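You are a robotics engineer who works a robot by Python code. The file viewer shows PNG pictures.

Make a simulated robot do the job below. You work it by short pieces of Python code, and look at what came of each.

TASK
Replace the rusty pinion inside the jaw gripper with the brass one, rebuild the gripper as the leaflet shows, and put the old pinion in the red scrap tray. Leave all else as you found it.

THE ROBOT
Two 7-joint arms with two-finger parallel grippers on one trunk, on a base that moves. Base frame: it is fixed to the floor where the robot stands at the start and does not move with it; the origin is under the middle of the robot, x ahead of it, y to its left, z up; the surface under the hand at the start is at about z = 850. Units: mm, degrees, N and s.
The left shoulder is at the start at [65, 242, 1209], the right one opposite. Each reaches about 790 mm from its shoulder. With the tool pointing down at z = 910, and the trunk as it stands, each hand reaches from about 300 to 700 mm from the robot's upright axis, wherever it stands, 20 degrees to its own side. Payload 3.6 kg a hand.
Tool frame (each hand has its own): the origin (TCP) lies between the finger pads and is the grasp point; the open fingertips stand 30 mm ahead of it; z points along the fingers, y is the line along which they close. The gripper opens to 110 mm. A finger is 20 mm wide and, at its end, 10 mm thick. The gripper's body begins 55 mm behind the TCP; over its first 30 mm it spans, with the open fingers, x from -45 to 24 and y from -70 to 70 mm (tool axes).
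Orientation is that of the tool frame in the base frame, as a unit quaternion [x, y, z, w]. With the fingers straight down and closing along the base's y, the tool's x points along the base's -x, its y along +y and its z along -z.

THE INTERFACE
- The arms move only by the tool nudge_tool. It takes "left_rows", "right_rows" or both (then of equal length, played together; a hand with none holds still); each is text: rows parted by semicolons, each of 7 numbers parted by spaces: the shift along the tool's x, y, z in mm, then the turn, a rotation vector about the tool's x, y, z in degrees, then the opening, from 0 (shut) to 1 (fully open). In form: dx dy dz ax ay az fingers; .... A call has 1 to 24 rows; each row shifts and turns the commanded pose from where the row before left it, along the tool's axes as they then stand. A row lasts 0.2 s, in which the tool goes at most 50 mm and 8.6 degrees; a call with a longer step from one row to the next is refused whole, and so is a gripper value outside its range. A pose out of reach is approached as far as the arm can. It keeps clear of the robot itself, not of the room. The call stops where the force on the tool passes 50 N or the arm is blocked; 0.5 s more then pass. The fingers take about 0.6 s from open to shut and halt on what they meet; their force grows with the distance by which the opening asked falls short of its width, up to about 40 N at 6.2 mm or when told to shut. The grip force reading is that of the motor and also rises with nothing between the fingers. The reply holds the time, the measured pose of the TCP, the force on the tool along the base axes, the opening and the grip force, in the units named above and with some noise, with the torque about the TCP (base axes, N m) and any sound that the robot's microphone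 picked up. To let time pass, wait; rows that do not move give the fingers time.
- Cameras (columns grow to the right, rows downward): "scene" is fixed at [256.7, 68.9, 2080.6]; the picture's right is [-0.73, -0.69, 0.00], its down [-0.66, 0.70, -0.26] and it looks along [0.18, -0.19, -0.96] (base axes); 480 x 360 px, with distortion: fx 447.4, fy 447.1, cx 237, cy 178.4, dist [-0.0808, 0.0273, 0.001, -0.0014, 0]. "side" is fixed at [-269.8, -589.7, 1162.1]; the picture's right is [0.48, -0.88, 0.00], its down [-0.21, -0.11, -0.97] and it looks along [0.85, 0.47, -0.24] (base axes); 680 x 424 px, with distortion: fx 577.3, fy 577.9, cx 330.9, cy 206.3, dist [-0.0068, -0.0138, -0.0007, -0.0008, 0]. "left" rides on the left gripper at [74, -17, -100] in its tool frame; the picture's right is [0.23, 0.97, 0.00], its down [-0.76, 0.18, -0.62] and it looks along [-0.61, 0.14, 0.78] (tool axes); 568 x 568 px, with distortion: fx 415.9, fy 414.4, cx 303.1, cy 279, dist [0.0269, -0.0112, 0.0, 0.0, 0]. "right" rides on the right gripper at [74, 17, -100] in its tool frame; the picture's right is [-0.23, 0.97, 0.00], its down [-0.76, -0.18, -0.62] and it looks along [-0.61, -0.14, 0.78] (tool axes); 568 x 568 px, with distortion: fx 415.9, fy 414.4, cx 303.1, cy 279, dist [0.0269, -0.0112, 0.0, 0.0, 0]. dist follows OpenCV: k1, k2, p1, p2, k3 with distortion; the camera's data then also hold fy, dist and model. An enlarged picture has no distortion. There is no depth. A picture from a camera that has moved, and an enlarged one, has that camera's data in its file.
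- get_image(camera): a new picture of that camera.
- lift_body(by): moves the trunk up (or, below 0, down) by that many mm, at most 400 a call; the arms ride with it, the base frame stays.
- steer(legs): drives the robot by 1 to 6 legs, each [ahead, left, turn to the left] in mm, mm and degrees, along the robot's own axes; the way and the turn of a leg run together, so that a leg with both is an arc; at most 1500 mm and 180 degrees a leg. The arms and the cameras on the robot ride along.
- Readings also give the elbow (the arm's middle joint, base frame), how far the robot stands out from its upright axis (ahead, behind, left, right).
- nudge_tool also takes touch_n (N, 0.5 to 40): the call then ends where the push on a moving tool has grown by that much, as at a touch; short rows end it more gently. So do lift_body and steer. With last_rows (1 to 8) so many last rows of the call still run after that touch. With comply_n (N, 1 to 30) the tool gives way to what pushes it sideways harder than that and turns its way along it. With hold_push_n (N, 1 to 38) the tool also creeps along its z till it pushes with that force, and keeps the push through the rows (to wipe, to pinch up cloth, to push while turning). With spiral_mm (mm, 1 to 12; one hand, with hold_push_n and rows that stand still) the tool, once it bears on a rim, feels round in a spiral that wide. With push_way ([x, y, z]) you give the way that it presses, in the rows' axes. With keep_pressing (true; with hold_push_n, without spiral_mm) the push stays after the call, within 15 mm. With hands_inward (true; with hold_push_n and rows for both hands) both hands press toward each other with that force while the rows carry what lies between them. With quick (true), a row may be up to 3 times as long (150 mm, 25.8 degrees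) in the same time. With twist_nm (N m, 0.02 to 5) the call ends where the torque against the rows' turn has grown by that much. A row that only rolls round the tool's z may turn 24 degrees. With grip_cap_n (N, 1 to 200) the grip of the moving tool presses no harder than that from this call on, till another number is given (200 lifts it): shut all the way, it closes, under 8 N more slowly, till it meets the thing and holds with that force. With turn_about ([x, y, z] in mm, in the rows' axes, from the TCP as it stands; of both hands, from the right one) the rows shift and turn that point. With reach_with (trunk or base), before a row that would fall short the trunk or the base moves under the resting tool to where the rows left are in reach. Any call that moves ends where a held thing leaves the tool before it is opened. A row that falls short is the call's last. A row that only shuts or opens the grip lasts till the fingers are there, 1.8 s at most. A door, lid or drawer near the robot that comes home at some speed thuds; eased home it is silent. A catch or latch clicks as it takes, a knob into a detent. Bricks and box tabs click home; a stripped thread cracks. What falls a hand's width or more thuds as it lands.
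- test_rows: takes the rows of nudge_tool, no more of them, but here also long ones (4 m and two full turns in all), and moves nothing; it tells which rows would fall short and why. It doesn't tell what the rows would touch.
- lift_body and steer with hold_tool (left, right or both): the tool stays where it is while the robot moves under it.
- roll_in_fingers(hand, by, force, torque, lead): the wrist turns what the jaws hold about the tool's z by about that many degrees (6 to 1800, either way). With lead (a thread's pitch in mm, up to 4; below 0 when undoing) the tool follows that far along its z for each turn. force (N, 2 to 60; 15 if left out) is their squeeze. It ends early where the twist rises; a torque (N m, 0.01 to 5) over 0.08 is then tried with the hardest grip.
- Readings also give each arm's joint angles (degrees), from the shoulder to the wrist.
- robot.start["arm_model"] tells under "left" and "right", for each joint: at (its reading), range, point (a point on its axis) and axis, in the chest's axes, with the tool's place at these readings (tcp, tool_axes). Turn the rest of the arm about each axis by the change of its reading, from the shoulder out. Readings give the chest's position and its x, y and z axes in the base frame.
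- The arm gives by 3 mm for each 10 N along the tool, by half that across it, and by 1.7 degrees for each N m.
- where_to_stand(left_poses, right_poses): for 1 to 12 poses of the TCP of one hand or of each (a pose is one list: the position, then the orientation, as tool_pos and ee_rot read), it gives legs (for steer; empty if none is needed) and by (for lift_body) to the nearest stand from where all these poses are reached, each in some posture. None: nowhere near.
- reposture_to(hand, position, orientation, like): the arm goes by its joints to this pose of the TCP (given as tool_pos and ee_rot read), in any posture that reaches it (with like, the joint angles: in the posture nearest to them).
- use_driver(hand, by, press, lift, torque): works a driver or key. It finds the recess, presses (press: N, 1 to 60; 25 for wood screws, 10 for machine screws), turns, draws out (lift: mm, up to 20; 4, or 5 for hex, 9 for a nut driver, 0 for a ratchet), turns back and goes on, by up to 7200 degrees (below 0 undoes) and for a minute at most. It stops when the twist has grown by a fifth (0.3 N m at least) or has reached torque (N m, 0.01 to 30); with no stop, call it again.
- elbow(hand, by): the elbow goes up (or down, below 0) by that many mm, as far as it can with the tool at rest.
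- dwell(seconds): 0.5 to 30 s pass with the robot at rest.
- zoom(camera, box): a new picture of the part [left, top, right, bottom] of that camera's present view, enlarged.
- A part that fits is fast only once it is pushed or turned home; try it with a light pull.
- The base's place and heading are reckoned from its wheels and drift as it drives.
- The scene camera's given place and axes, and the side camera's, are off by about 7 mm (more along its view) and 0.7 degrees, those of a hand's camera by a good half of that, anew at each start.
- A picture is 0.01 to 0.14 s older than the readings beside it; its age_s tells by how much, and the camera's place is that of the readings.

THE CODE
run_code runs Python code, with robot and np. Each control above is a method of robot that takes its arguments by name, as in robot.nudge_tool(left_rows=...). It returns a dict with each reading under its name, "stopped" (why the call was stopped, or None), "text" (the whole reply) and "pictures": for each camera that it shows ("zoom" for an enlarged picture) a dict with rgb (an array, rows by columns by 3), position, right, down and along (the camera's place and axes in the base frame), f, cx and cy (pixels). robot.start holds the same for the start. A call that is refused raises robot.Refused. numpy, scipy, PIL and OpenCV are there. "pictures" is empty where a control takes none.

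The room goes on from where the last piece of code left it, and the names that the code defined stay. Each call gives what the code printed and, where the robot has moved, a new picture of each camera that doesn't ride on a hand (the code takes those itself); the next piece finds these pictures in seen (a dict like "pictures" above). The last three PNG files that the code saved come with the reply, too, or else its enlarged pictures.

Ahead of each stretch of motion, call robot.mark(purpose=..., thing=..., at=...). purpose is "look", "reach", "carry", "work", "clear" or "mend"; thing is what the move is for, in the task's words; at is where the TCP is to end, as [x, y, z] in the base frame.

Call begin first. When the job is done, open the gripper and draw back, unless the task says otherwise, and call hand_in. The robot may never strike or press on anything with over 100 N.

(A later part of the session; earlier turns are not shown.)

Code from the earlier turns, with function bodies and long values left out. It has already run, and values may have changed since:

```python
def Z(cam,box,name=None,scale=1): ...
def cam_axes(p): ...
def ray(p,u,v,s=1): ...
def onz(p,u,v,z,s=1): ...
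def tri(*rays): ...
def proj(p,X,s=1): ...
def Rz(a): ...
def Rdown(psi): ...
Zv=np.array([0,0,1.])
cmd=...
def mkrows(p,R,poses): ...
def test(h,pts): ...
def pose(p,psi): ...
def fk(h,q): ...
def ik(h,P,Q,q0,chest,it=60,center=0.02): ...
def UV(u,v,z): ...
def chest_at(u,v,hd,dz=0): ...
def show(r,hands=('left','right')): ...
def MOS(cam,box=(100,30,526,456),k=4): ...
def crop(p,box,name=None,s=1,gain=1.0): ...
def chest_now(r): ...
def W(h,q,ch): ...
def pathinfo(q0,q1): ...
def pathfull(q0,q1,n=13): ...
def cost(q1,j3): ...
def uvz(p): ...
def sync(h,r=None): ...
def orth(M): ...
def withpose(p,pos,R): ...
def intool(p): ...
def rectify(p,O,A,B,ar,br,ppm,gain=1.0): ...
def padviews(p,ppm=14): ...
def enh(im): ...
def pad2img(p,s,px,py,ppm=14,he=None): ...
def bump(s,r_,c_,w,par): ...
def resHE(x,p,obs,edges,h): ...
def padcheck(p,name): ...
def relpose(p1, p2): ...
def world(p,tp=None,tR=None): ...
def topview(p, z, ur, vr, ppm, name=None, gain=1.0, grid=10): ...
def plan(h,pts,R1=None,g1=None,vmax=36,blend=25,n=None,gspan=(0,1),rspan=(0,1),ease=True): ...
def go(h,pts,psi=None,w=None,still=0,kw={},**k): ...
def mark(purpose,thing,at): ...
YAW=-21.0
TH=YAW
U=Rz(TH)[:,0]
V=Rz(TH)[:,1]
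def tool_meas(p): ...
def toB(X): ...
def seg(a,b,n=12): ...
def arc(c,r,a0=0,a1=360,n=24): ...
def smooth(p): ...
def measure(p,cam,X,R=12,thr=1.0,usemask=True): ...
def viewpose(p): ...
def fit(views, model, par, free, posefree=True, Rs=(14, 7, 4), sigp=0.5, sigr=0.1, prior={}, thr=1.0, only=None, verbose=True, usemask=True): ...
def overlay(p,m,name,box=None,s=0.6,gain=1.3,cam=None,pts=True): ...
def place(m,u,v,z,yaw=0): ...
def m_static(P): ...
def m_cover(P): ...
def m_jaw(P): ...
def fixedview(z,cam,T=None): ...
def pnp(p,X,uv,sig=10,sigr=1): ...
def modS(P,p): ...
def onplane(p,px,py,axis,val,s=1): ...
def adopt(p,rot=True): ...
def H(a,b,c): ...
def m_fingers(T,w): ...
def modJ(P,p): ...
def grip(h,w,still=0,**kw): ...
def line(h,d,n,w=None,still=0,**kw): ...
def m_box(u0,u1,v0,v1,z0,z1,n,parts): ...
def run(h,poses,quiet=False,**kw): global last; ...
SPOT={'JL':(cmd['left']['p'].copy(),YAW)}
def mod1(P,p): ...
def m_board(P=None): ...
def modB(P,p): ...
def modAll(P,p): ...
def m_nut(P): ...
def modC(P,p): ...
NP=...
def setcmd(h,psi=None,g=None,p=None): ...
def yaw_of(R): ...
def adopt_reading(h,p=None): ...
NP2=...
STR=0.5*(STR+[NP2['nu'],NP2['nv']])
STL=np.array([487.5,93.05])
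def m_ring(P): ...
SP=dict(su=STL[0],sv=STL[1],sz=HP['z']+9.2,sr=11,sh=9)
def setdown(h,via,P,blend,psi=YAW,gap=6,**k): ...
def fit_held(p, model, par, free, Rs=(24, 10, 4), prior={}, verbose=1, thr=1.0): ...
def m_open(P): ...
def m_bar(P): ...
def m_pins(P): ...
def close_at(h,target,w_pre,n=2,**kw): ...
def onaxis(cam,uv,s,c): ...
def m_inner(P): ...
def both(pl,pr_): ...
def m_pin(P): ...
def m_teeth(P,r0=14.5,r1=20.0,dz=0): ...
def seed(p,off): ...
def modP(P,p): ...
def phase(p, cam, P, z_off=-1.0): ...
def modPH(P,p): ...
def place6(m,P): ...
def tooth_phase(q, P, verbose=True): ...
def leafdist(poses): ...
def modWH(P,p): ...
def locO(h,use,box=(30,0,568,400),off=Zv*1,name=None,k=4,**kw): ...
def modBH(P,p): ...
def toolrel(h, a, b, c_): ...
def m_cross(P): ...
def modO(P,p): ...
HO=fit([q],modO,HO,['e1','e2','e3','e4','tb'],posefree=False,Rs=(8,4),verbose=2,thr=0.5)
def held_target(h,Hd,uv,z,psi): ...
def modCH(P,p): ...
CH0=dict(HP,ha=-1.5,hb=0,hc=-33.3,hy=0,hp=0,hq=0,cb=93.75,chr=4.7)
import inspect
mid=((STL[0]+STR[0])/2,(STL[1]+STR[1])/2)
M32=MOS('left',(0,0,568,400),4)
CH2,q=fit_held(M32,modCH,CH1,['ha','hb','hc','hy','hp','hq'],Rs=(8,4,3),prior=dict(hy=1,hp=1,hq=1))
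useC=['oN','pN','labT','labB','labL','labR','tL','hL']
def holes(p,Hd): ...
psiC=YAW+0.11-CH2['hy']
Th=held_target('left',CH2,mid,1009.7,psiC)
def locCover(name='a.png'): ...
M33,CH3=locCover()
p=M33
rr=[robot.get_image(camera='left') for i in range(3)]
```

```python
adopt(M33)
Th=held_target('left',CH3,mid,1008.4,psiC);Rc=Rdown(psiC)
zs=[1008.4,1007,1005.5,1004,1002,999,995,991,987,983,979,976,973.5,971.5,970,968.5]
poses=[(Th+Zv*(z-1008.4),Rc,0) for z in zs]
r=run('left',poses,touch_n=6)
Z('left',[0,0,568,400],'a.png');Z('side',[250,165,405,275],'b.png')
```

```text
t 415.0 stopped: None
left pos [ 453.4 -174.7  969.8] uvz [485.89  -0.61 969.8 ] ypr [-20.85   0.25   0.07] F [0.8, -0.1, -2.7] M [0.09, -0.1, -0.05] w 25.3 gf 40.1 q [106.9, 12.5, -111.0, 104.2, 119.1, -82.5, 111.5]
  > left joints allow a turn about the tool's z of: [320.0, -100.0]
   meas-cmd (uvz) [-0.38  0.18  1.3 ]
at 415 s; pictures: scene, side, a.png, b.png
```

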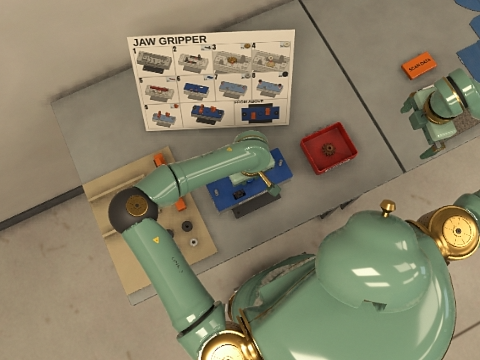

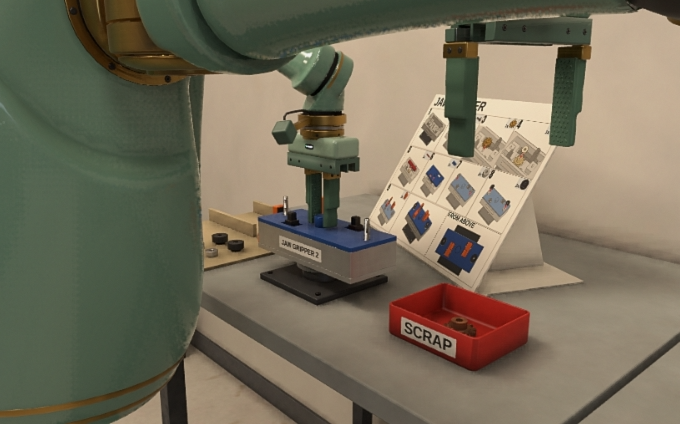

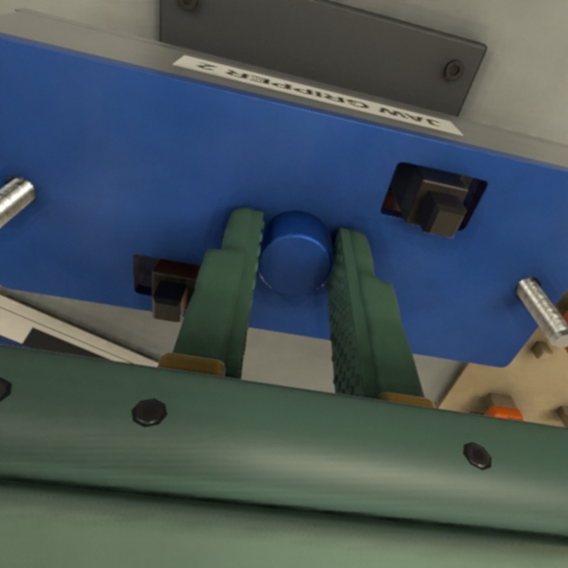

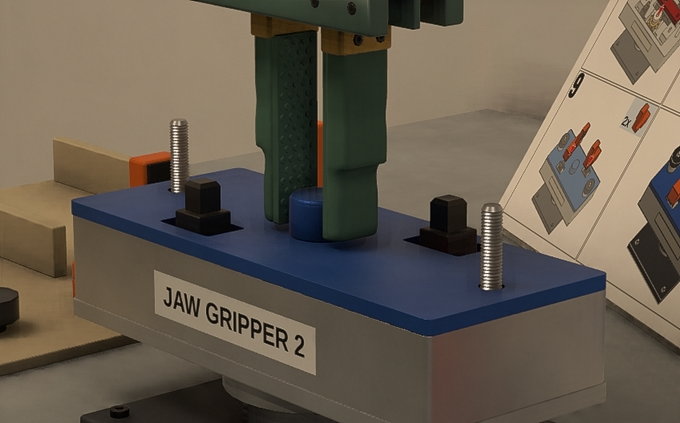

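```python
r=line('left',-Zv*2.0,2,touch_n=5)
M34=MOS('left',(0,0,568,400),4);M34['id']=34;p=M34;p['use']=['labT','labB','labL','labR'];seed(p,Zv*0.5);fit([p],modO,HO,[],Rs=(14,8,4),thr=0.6,verbose=2)
Hd,q=fit_held(p,modCH,CH2,['ha','hb','hc','hy','hp','hq'],Rs=(8,4,3),prior=dict(hy=1,hp=1,hq=1));print(holes(p,Hd))
Z('side',[250,195,405,275],'b.png')
print({k:uvz(v) for k,v in SPOT.items()})
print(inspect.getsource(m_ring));print(SP);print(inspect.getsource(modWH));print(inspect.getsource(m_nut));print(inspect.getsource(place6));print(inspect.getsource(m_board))
```

```text
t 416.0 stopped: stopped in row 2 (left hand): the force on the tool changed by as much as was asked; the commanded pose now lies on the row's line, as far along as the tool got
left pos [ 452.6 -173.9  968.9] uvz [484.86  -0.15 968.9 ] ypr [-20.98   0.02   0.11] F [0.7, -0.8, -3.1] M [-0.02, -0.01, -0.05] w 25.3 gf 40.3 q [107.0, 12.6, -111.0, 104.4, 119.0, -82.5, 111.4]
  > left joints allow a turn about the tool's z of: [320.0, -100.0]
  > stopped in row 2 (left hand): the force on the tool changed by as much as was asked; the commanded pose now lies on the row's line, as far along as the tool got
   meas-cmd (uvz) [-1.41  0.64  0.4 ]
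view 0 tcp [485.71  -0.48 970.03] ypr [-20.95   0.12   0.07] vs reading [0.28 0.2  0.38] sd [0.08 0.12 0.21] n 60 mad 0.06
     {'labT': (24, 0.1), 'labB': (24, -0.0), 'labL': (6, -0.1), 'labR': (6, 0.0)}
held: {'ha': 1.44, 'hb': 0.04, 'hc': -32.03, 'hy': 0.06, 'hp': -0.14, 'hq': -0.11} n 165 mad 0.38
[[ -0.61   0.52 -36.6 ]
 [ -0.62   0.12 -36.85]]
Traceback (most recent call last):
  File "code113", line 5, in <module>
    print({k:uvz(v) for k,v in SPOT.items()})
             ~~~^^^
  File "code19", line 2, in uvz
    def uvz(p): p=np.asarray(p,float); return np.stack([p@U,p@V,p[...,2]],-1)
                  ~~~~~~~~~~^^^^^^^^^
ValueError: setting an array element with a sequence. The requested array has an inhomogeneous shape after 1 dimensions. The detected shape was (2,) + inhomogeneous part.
at 416 s; pictures: scene, side, b.png
```

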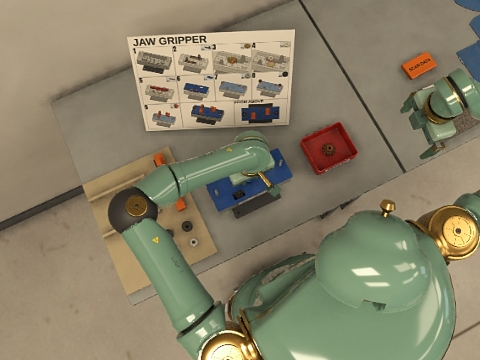

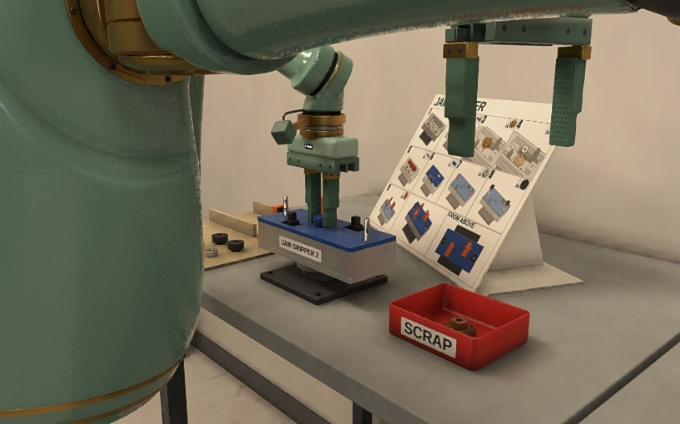

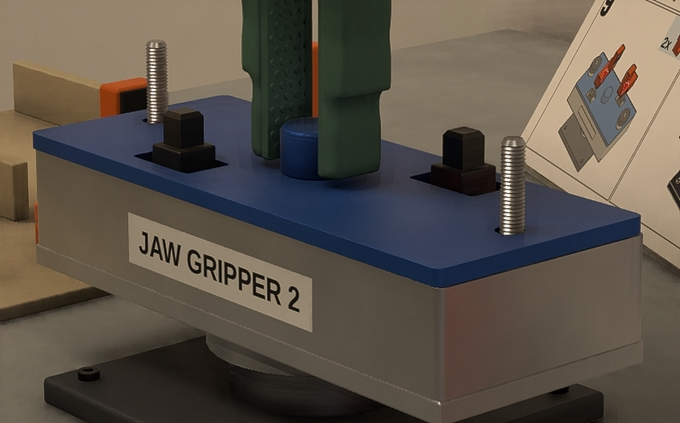

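```python
for k,v in SPOT.items():
    print(k, uvz(v[0]) if isinstance(v,tuple) else uvz(v), v[1] if isinstance(v,tuple) and np.ndim(v[1])==0 else '')
print(SP); print(NP,NP2)
Z('scene',[150,200,230,280],'a.png')
```

```text
JL [515.3 193.5 892.8] -21.0
JR [663.31 192.1  894.77] -21.0
NL [455.23 199.77 890.58] -21.0
NR [455.8  256.4  890.65] -21.0
SL [409.74 202.24 889.15] -21.0
SR [408.55 254.21 888.95] -21.0
CV [581.44 304.14 922.07] -111.0
BR [583.5  389.03 913.38] -21.0
{'su': np.float64(487.87085530161414), 'sv': np.float64(-94.46157715437579), 'sz': np.float64(947.4337378742314), 'sr': 11, 'sh': 9}
{'nu': np.float64(487.0023629402545), 'nv': np.float64(93.25107921243439), 'nz': np.float64(964.2337378742313), 'nr': np.float64(15.04696913944749), 'na': np.float64(0.03619978995704964)} {'nu': np.float64(487.90713274805154), 'nv': np.float64(-94.5271089382071), 'nz': np.float64(963.8337378742314), 'nr': np.float64(14.941747623815399), 'na': np.float64(0.21643974575020744)}
at 416 s; pictures: a.png
```

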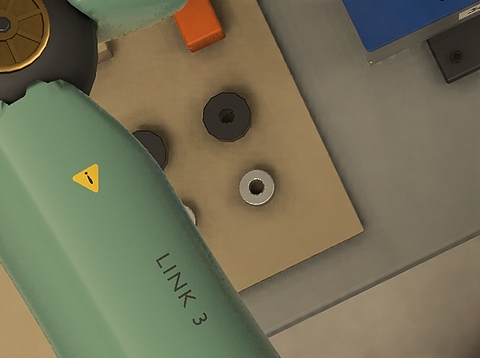

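```python
adopt(M34)
p0=cmd['left']['p'];mark('clear','cover',p0+Zv*40)
grip('left',34)
S=SPOT['SL'][0];mark('reach','first spacer',S)
s=uvz(S)
r=go('left',[UV(486,-0.5,1018),UV(s[0]+6,s[1]-10,1018),UV(s[0],s[1],960),UV(s[0],s[1],899)],YAW,34,blend=[28,40,20])
M35=MOS('left',(120,80,500,380),4);M35['id']=35
def modSH(P,p):
    return place6({'F':arc((0,0,0),P['r'],-60,60,16),'B':arc((0,0,-P['h']),P['r'],125,235,14),'hN':arc((0,0,0),P['br'],120,240,10),'hF':arc((0,0,0),P['br'],-60,60,10)},P)
SH0=dict(ha=0,hb=0,hc=-33.8,hy=0,hp=0,hq=0,r=11,h=9.2,br=4.65)
q=dict(M35);q['T']=(np.zeros(3),Rdown(TH));overlay(q,modSH(SH0,q),'a.png',s=0.7)
```

```text
t 416.5 stopped: None
left pos [ 453.  -174.3  968.5] uvz [485.38  -0.38 968.5 ] ypr [-20.98   0.15   0.2 ] F [-0.3, -0.3, -0.2] M [0.01, -0.01, -0.04] w 34.3 gf 0.2 q [106.9, 12.5, -111.0, 104.2, 119.1, -82.5, 111.3]
  > left joints allow a turn about the tool's z of: [320.0, -100.0]
   meas-cmd (uvz) [-0.33  0.09 -1.53]
t 420.0 stopped: None
left pos [454.8  42.6 898.5] uvz [409.33 202.76 898.5 ] ypr [-20.98   0.02   0.11] F [0.4, -0.9, -0.4] M [-0.01, 0.01, 0.0] w 34.3 gf 0.1 q [99.8, 52.4, -122.0, 132.0, 92.8, -79.3, 104.3]
  > left joints allow a turn about the tool's z of: [270.0, -60.0]
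   meas-cmd (uvz) [-0.41  0.51 -0.5 ]
at 420 s; pictures: scene, side, a.png
```

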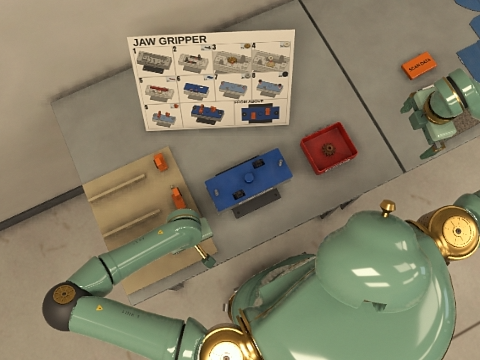

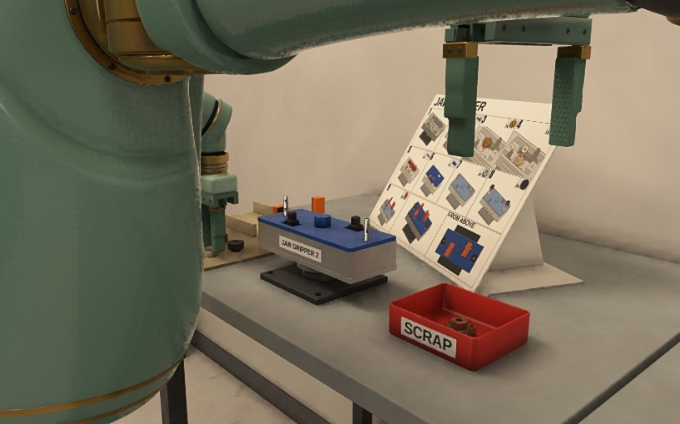

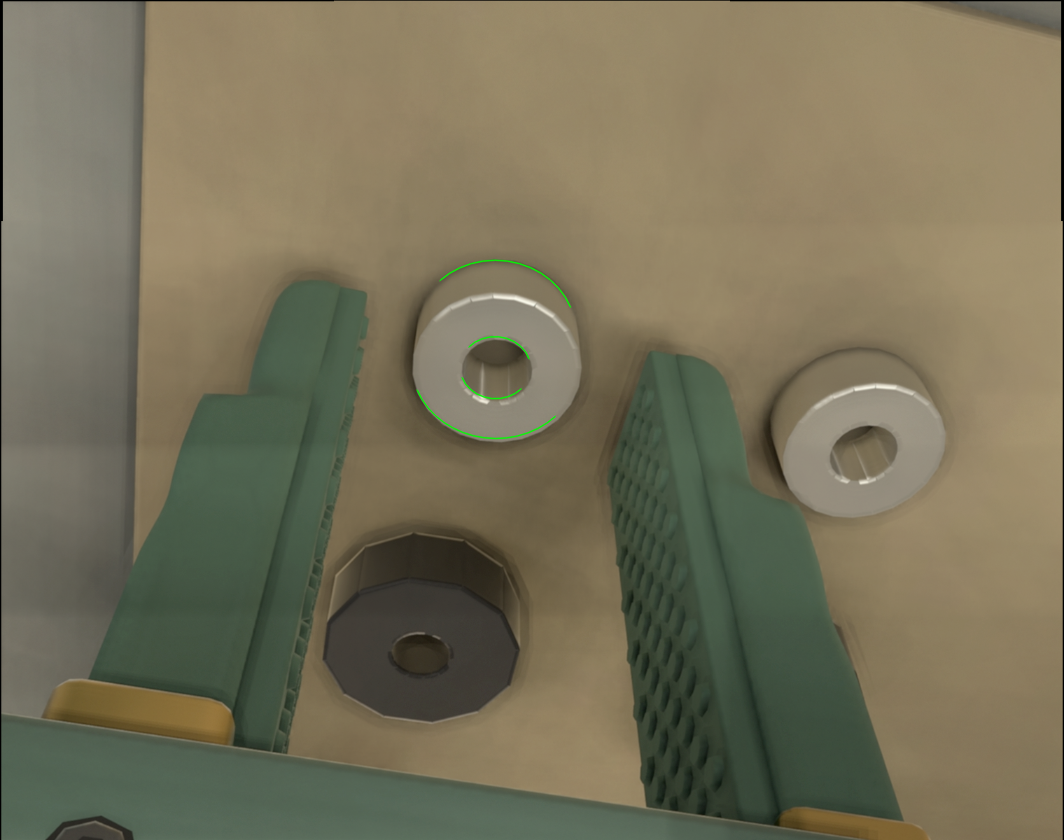

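```python
SH,q=fit_held(M35,modSH,SH0,['ha','hb','hc'],Rs=(10,6,4),prior=dict(hc=0.7))
T=cmd['left']['p']+toolrel('left',SH['ha'],SH['hb'],SH['hc']+23.3)
print(uvz(T))
r=close_at('left',T,28,n=3,grip_cap_n=20)
M36=MOS('left',(200,130,420,330),5);M36['id']=36
SH1,q=fit_held(M36,modSH,dict(SH0,hc=-23.3),['ha','hb','hc'],Rs=(14,8,4),prior=dict(hc=0.7))
overlay(q,modSH(SH1,q),'a.png',s=0.8)
```

```text
held: {'ha': 0.14, 'hb': 0.25, 'hc': -33.31} n 50 mad 0.32
[409.88 202.49 888.99]
t 421.9 stopped: None
left pos [455.6  42.6 888.1] uvz [410.07 203.04 888.1 ] ypr [-20.98   0.02   0.11] F [0.7, -0.2, -0.5] M [0.02, -0.02, 0.02] w 21.3 gf 19.2 q [98.1, 51.9, -122.1, 130.7, 91.2, -78.4, 104.0]
  > left joints allow a turn about the tool's z of: [270.0, -60.0]
   meas-cmd (uvz) [ 0.2   0.55 -0.89]
held: {'ha': -1.75, 'hb': -0.05, 'hc': -20.62} n 50 mad 0.82
at 422 s; pictures: scene, side, a.png
```

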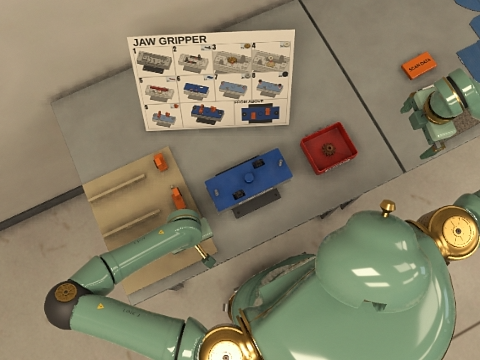

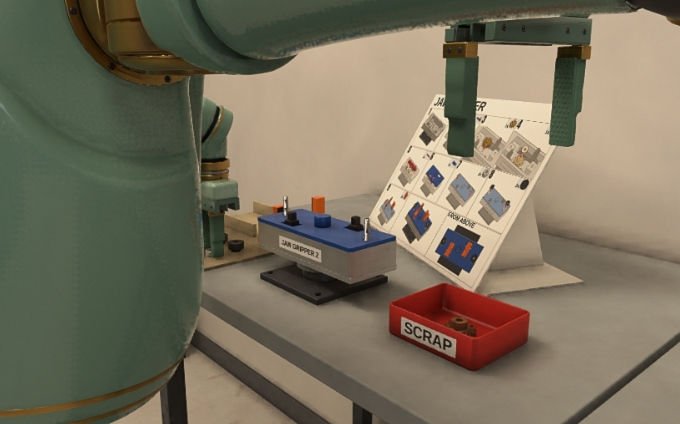

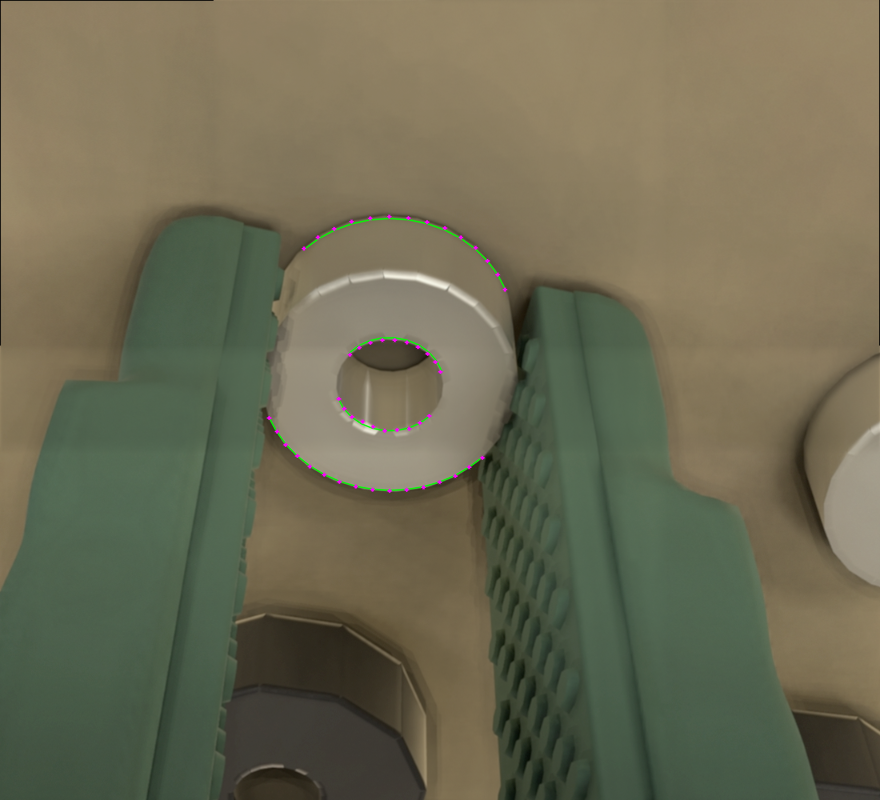

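```python
print(uvz(tool_meas(M35)[0]),uvz(tool_meas(M36)[0]))
SH1,q=fit_held(M36,modSH,dict(SH0,hc=-23.0),['ha','hb','r','h','br'],Rs=(14,8,4))
adopt_reading('left',M36);s=uvz(cmd['left']['p'])
Th=held_target('left',SH1,STL,1006.5,YAW)
mark('carry','first spacer',Th-Zv*36)
r=go('left',[UV(s[0],s[1],1020),Th+Zv*14,Th],YAW,blend=[60,12])
def locC(use,name='a.png',box=(30,0,568,400),k=4,off=0.5):
    p=MOS('left',box,k);p['id']=40;p['use']=use;seed(p,Zv*off);fit([p],modC,HC,[],Rs=(24,10,4),verbose=2);return p
HC=dict(CH0,cu=-0.6,cv=0.3,cy=0.0)
useL=['nearB','far','left','wN1','wO1','knobB'];useR=['nearB','far','right','wF2','wO2','knobB']
M37=locC(useL)
overlay(M37,modC(HC,M37),'a.png',s=0.55)
Z('side',[262,165,312,215],'b.png')
```

```text
[409.22 202.56 898.17] [410.72 201.96 888.67]
held: {'ha': -0.22, 'hb': 0.25, 'r': 11.16, 'h': 10.04, 'br': 4.63} n 50 mad 0.26
t 424.4 stopped: None
left pos [ 488.3  -87.7 1006.3] uvz [ 487.3    93.12 1006.3 ] ypr [-20.98   0.11  -0.02] F [0.1, 0.2, -0.5] M [0.01, 0.0, -0.01] w 21.3 gf 19.5 q [112.9, 30.1, -111.8, 115.4, 121.9, -85.4, 105.1]
  > left joints allow a turn about the tool's z of: [320.0, -90.0]
   meas-cmd (uvz) [-0.42  0.32 -0.2 ]
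view 0 tcp [ 487.7    93.19 1006.65] ypr [-20.99   0.15  -0.04] vs reading [ 0.39 -0.16  0.47] sd [0.09 0.09 0.11] n 102 mad 0.26
     {'nearB': (21, 0.0), 'far': (24, -0.1), 'left': (22, -0.4), 'wN1': (12, 0.1), 'wO1': (8, -0.8), 'knobB': (15, 0.1)}
at 424 s; pictures: scene, side, a.png, b.png
```

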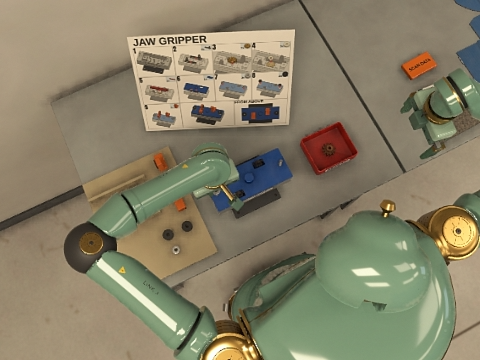

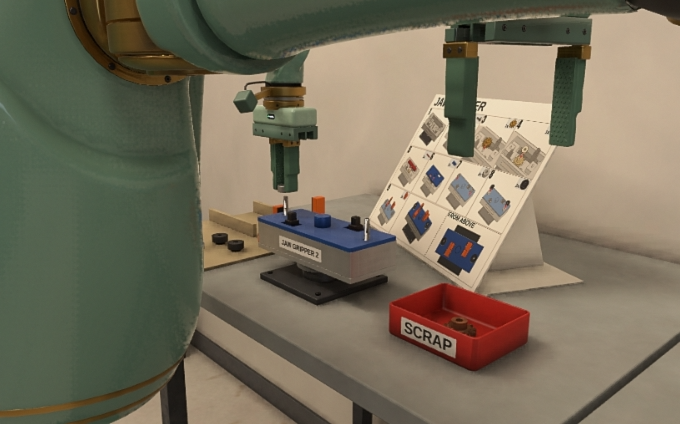

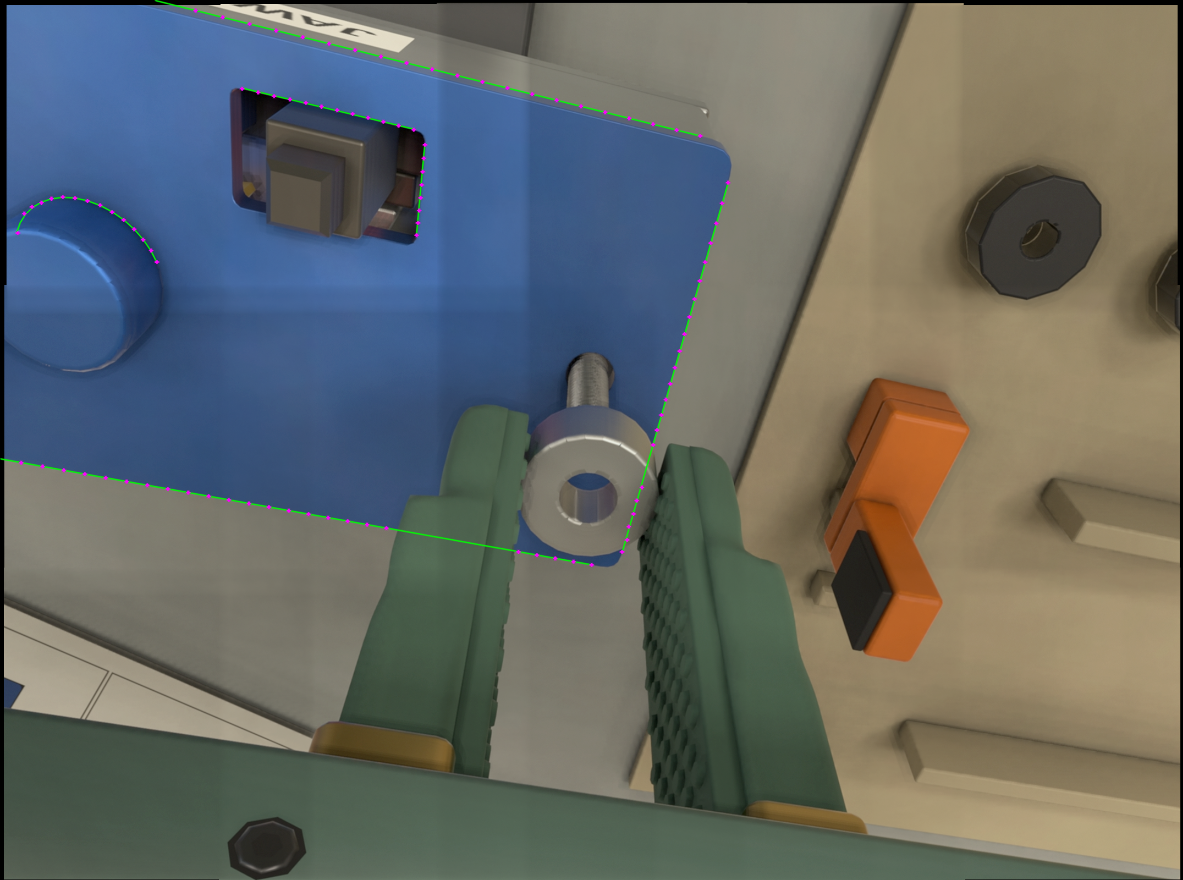

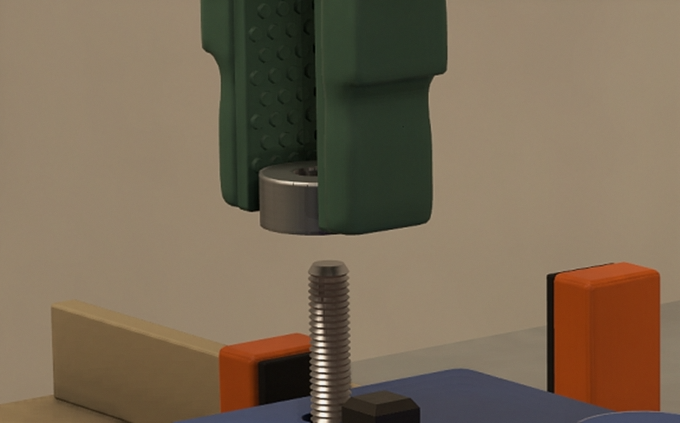

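```python
from PIL import Image
def avgzoom(cam,box,n=6):
    ims=[robot.zoom(camera=cam,box=box)['pictures']['zoom'] for i in range(n)]
    p=dict(ims[0]);p['rgb']=np.mean([i['rgb'].astype(float) for i in ims],0);return p
zs=avgzoom('side',[265,180,305,205])
im=np.clip((zs['rgb']/255)**0.7*255,0,255).astype(np.uint8);Image.fromarray(im).resize((1360,848),Image.BICUBIC).save('a.png')
print({k:zs[k] for k in zs if k!='rgb'})
```

```text
{'position': array([-269.8, -589.7, 1162.1]), 'right': array([ 0.48, -0.88,  0.  ]), 'down': array([-0.21, -0.11, -0.97]), 'along': array([ 0.85,  0.47, -0.24]), 'f': 8863.0, 'cx': 1044.3, 'cy': 422.7, 'age_s': 0.045}
at 424 s; pictures: a.png
```

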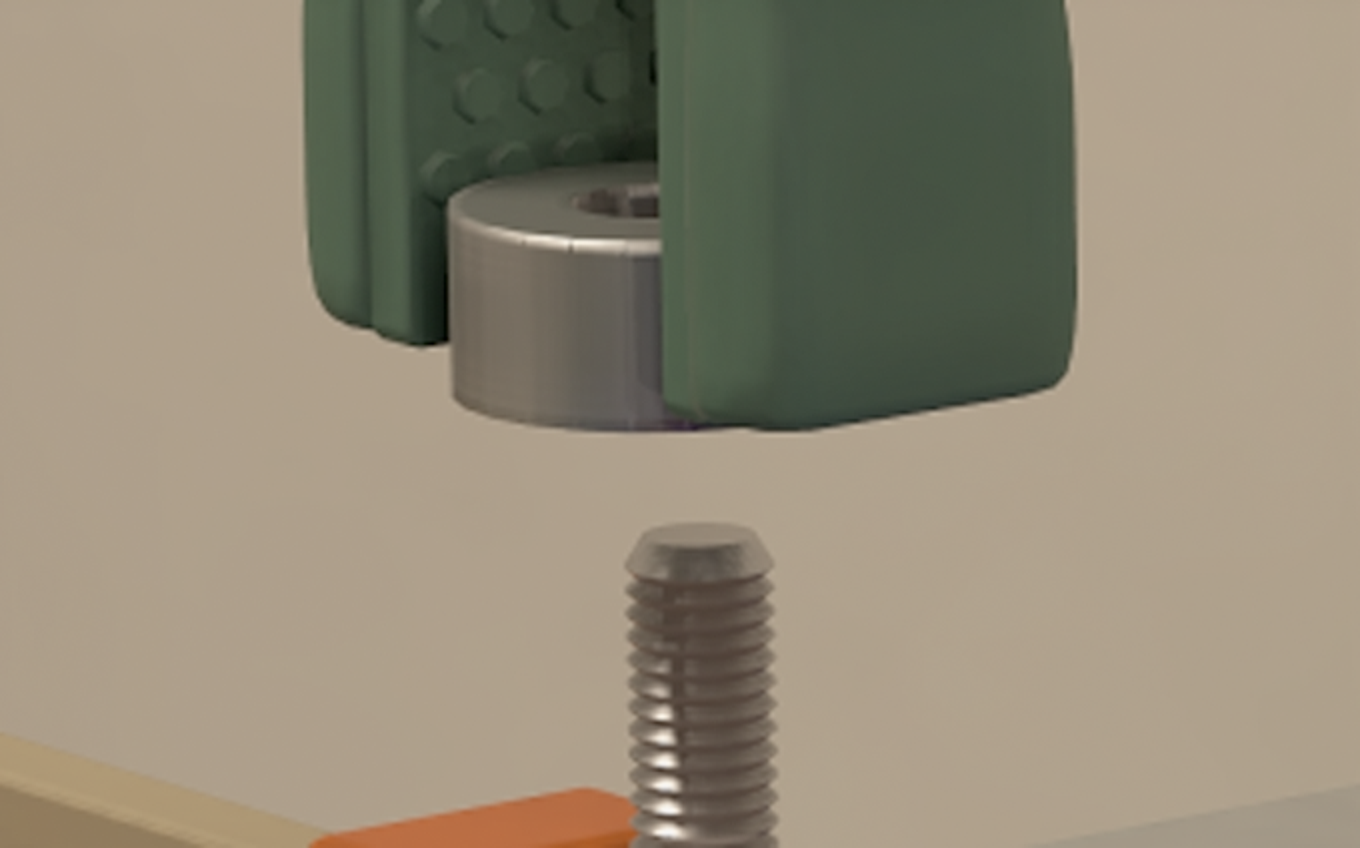

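```python
adopt(M37)
P0=cmd['left']['p']+U*1.9-V*0.1;Rc=Rdown(YAW)
zs_=[1004.5,1002.5,1001,999.5,998,996,993,989,985,981,977,974,971.5,970,968.5,967.3]
poses=[(P0+Zv*(z-P0[2]),Rc,0) for z in zs_]
r=run('left',poses,touch_n=4)
Z('left',[150,100,450,400],'a.png');Z('side',[262,180,312,230],'b.png')
```

```text
t 428.5 stopped: stopped in row 16 (left hand): the force on the tool changed by as much as was asked; the commanded pose now lies on the row's line, as far along as the tool got
left pos [489.6 -88.7 968.4] uvz [488.87  92.65 968.4 ] ypr [-20.98   0.02   0.11] F [-0.7, -0.1, 1.7] M [0.01, 0.04, 0.02] w 21.3 gf 19.4 q [107.9, 29.2, -113.4, 113.9, 115.5, -82.6, 104.8]
  > left joints allow a turn about the tool's z of: [310.0, -90.0]
  > stopped in row 16 (left hand): the force on the tool changed by as much as was asked; the commanded pose now lies on the row's line, as far along as the tool got
   meas-cmd (uvz) [-0.73 -0.44  0.  ]
at 428 s; pictures: scene, side, a.png, b.png
```

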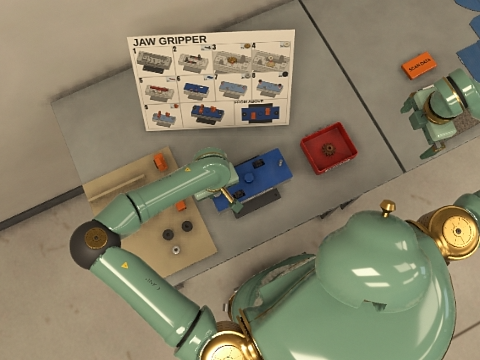

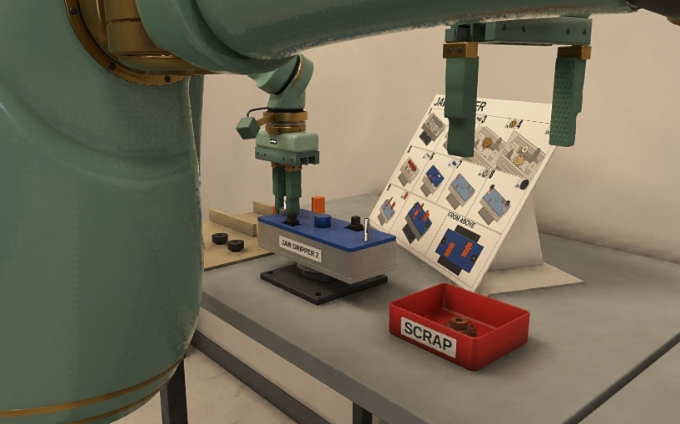

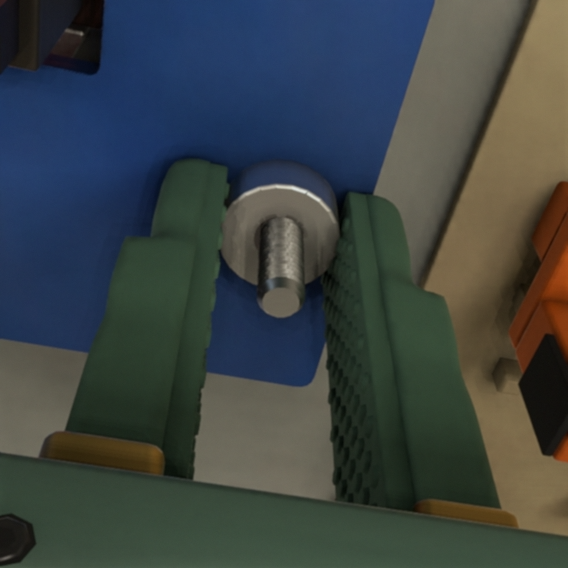

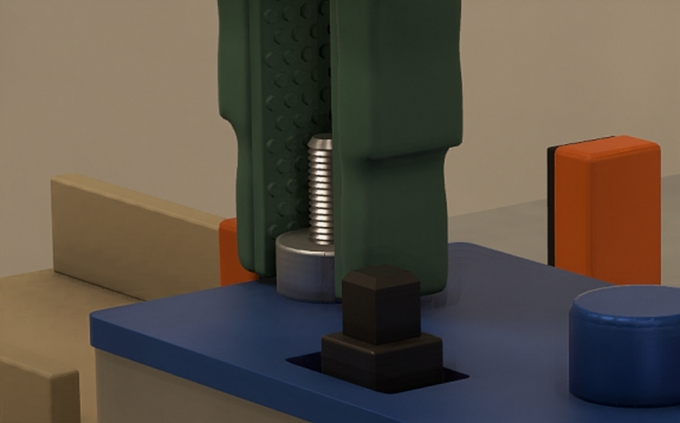

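```python
M38=locC(useL)
t=uvz(M38['T'][0]);hc_=948.23-t[2];print('hc',hc_)
SHc,q=fit_held(M38,modSH,dict(SH1,hc=hc_,ha=-1.5,h=10,r=11),['ha','hb','r','h'],Rs=(10,6,4))
print('spacer at',t[0]+SHc['ha'],t[1]+SHc['hb'])
adopt(M38)
p0=cmd['left']['p'];mark('clear','first spacer',p0+Zv*40)
grip('left',33)
S=SPOT['SR'][0];mark('reach','second spacer',S)
s=uvz(S)
r=go('left',[UV(t[0],t[1],1016),UV(s[0]+5,s[1]-10,1000),UV(s[0]-0.7,s[1],950),UV(s[0]-0.7,s[1],899)],YAW,34,blend=[14,45,20])
M39=MOS('left',(200,110,420,310),5);M39['id']=39
SH0=dict(SH0,r=SHc['r'],h=SHc['h'],br=4.6)
SH,q=fit_held(M39,modSH,dict(SH0,hc=-32),['ha','hb','hc'],Rs=(14,8,4),prior=dict(hc=1.5));print(uvz(tool_meas(M39)[0]))
overlay(q,modSH(SH,q),'a.png',s=0.8)
```

```text
view 0 tcp [488.64  92.54 970.18] ypr [-21.04  -0.14  -0.04] vs reading [-0.23 -0.45  1.89] sd [0.05 0.07 0.12] n 68 mad 0.18
     {'nearB': (23, 0.1), 'far': (20, 0.3), 'left': (13, 0.1), 'wN1': (8, -0.7), 'wO1': (1, 5.2), 'knobB': (3, 1.4)}
hc -21.950076319210098
held: {'ha': -0.91, 'hb': 0.16, 'r': 11.14, 'h': 8.89} n 41 mad 0.55
spacer at 487.7246014537688 92.7070500033582
t 429.0 stopped: None
left pos [489.7 -88.1 968.2] uvz [488.75  93.24 968.2 ] ypr [-20.98  -0.29  -0.3 ] F [0.6, 0.0, 0.0] M [-0.01, -0.03, 0.05] w 33.0 gf 0.1 q [107.9, 29.5, -113.5, 114.5, 114.7, -82.2, 105.1]
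  > left joints allow a turn about the tool's z of: [310.0, -90.0]
   meas-cmd (uvz) [ 0.11  0.7  -1.98]
t 432.1 stopped: None
left pos [472.7  92.1 895.5] uvz [408.3  255.38 895.5 ] ypr [-20.98  -0.11   0.02] F [-0.4, 1.0, -0.9] M [-0.01, 0.0, 0.01] w 33.0 gf 0.1 q [99.9, 63.6, -122.6, 131.7, 92.4, -79.4, 93.1]
  > left joints allow a turn about the tool's z of: [260.0, -80.0]
   meas-cmd (uvz) [ 0.45  1.17 -3.5 ]
held: {'ha': 0.63, 'hb': 0.7, 'hc': -32.6} n 8 mad 0.74
[408.35 255.56 895.49]
at 432 s; pictures: scene, side, a.png
```

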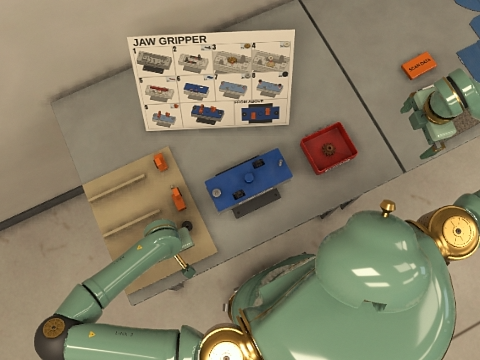

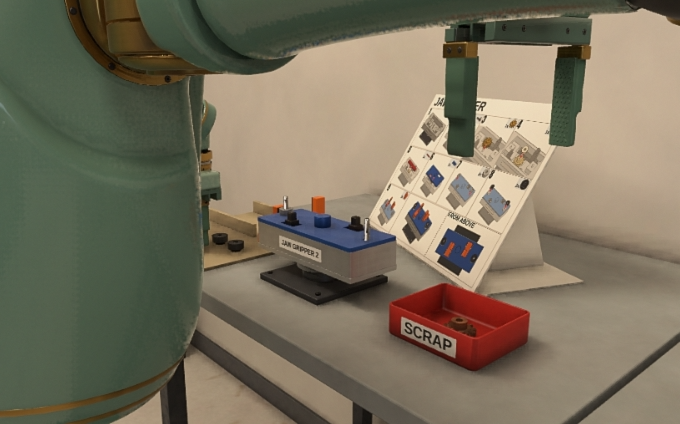

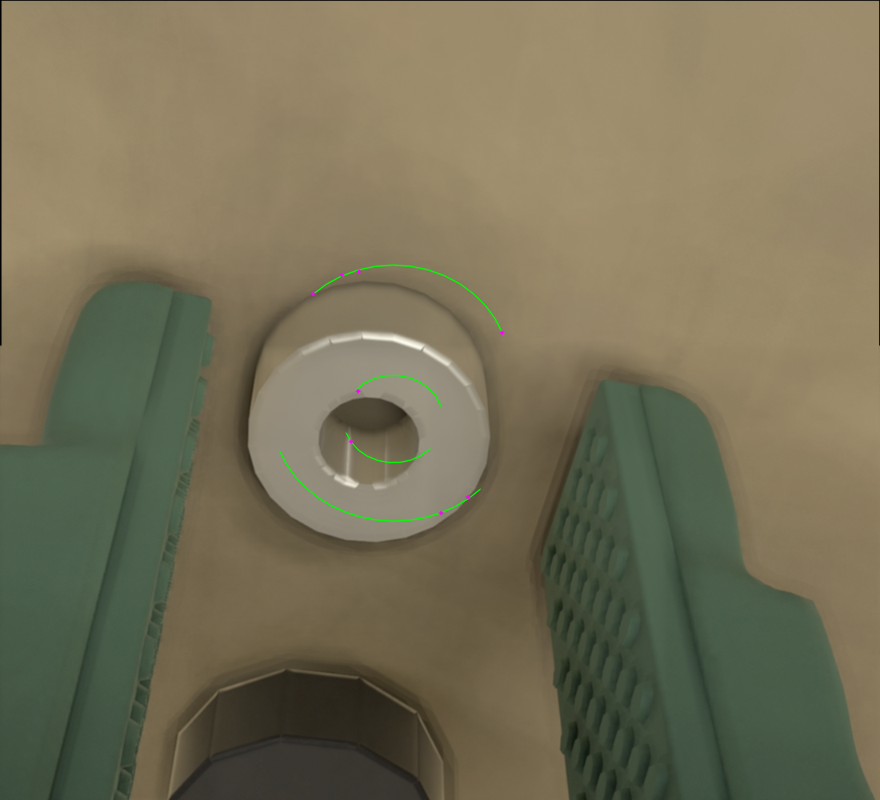

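```python
SH0=dict(SH0,r=11.05,h=10,br=4.6)
for M_,hc0,hb0 in((M35,-31.5,0),(M36,-21.5,0),(M39,-28.6,-1.5)):
    SH,q=fit_held(M_,modSH,dict(SH0,hc=hc0,hb=hb0,ha=-0.5 if M_ is not M39 else 0.3),['ha','hb','hc'],Rs=(24,10,4),prior=dict(hc=1.5));print(uvz(tool_meas(M_)[0]))
overlay(q,modSH(SH,q),'a.png',s=0.8)
```

```text
held: {'ha': -0.32, 'hb': 0.17, 'hc': -32.61} n 49 mad 0.24
[409.22 202.56 898.17]
held: {'ha': -0.87, 'hb': 0.12, 'hc': -21.91} n 50 mad 0.21
[410.72 201.96 888.67]
held: {'ha': 2.06, 'hb': -1.28, 'hc': -30.38} n 47 mad 0.36
[408.35 255.56 895.49]
at 432 s; pictures: a.png
```

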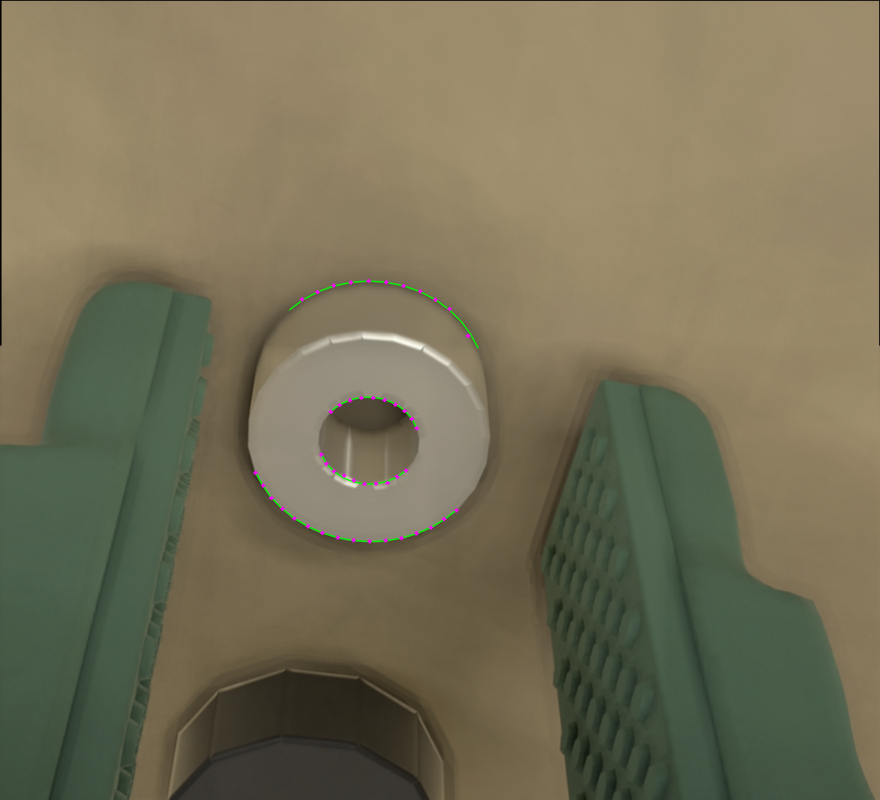

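```python
adopt_reading('left',M39)
T=cmd['left']['p']+toolrel('left',1.6,-1.3,-29.6+22.4);print(uvz(T))
r=close_at('left',T,28,n=2,grip_cap_n=20)
M40=MOS('left',(200,130,420,330),5);M40['id']=40
SH2,q=fit_held(M40,modSH,dict(SH0,hc=-22.3),['ha','hb','hc'],Rs=(24,10,4),prior=dict(hc=1.5))
overlay(q,modSH(SH2,q),'a.png',s=0.6)
if 19<r['left_gripper_width' if 'left_gripper_width' in r else [k for k in r if k.startswith('left') and 'open' in k][0]]*(1)<23 or True: print([k for k in r if k.startswith('left')])
```

```text
[409.96 254.27 888.29]
t 433.4 stopped: None
left pos [473.2  90.  888.7] uvz [409.52 253.6  888.7 ] ypr [-20.98  -0.02  -0.11] F [0.1, 0.0, -0.1] M [-0.01, -0.02, 0.02] w 21.1 gf 12.8 q [98.7, 62.7, -122.6, 130.6, 91.4, -78.5, 93.0]
  > left joints allow a turn about the tool's z of: [260.0, -80.0]
   meas-cmd (uvz) [-0.44 -0.66  0.41]
held: {'ha': 0.34, 'hb': 0.05, 'hc': -23.23} n 47 mad 0.35
['left_tool_pos', 'left_ee_rot', 'left_wrist_force', 'left_mean force', 'left_moment', 'left_gripper_width', 'left_grasp_force', 'left_joint angles', 'left_elbow', "left joints allow a turn about the tool's z of"]
at 433 s; pictures: scene, side, a.png
```

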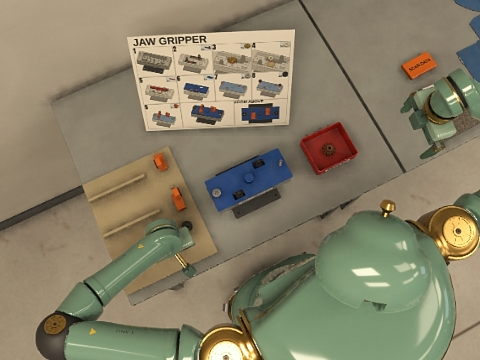

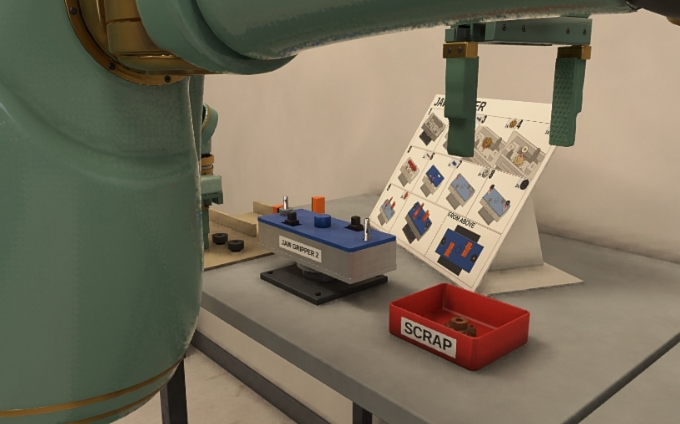

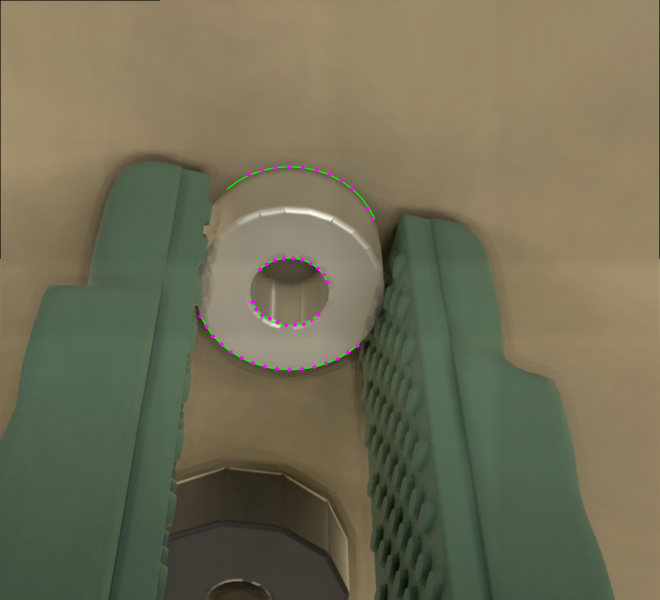

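```python
adopt_reading('left',M40);s=uvz(cmd['left']['p'])
SH2.update(ha=-0.2,hc=-22.6)
Th=held_target('left',SH2,STR,1005.5,YAW)
mark('carry','second spacer',Th-Zv*35)
r=go('left',[UV(s[0],s[1],1020),Th+Zv*14,Th],YAW,blend=[70,12])
M41=locC(useR)
overlay(M41,modC(HC,M41),'a.png',s=0.55)
def sidez(box,name):
    zs=avgzoom('side',box);im=np.clip((zs['rgb']/255)**0.7*255,0,255).astype(np.uint8);Image.fromarray(im).resize((1360,848),Image.BICUBIC).save(name);print('f',zs['f']*2);return zs
zs=sidez([343,198,391,228],'b.png')
```

```text
t 437.7 stopped: None
left pos [ 421.7 -263.  1006.3] uvz [ 487.94  -94.41 1006.3 ] ypr [-20.98  -0.02  -0.11] F [0.1, -0.1, 0.0] M [0.0, 0.01, -0.02] w 21.0 gf 18.8 q [110.7, -3.6, -108.0, 88.8, 129.6, -85.5, 111.3]
  > left joints allow a turn about the tool's z of: [320.0, -90.0]
   meas-cmd (uvz) [-0.13  0.1   0.8 ]
view 0 tcp [ 488.57  -93.47 1006.03] ypr [-21.1   -0.01   0.04] vs reading [ 0.53  0.3  -0.7 ] sd [0.08 0.09 0.13] n 99 mad 0.19
     {'nearB': (27, 0.0), 'far': (31, 0.2), 'right': (15, -0.0), 'wF2': (12, 1.2), 'knobB': (14, -0.4)}
f 16294.2
at 438 s; pictures: scene, side, a.png, b.png
```

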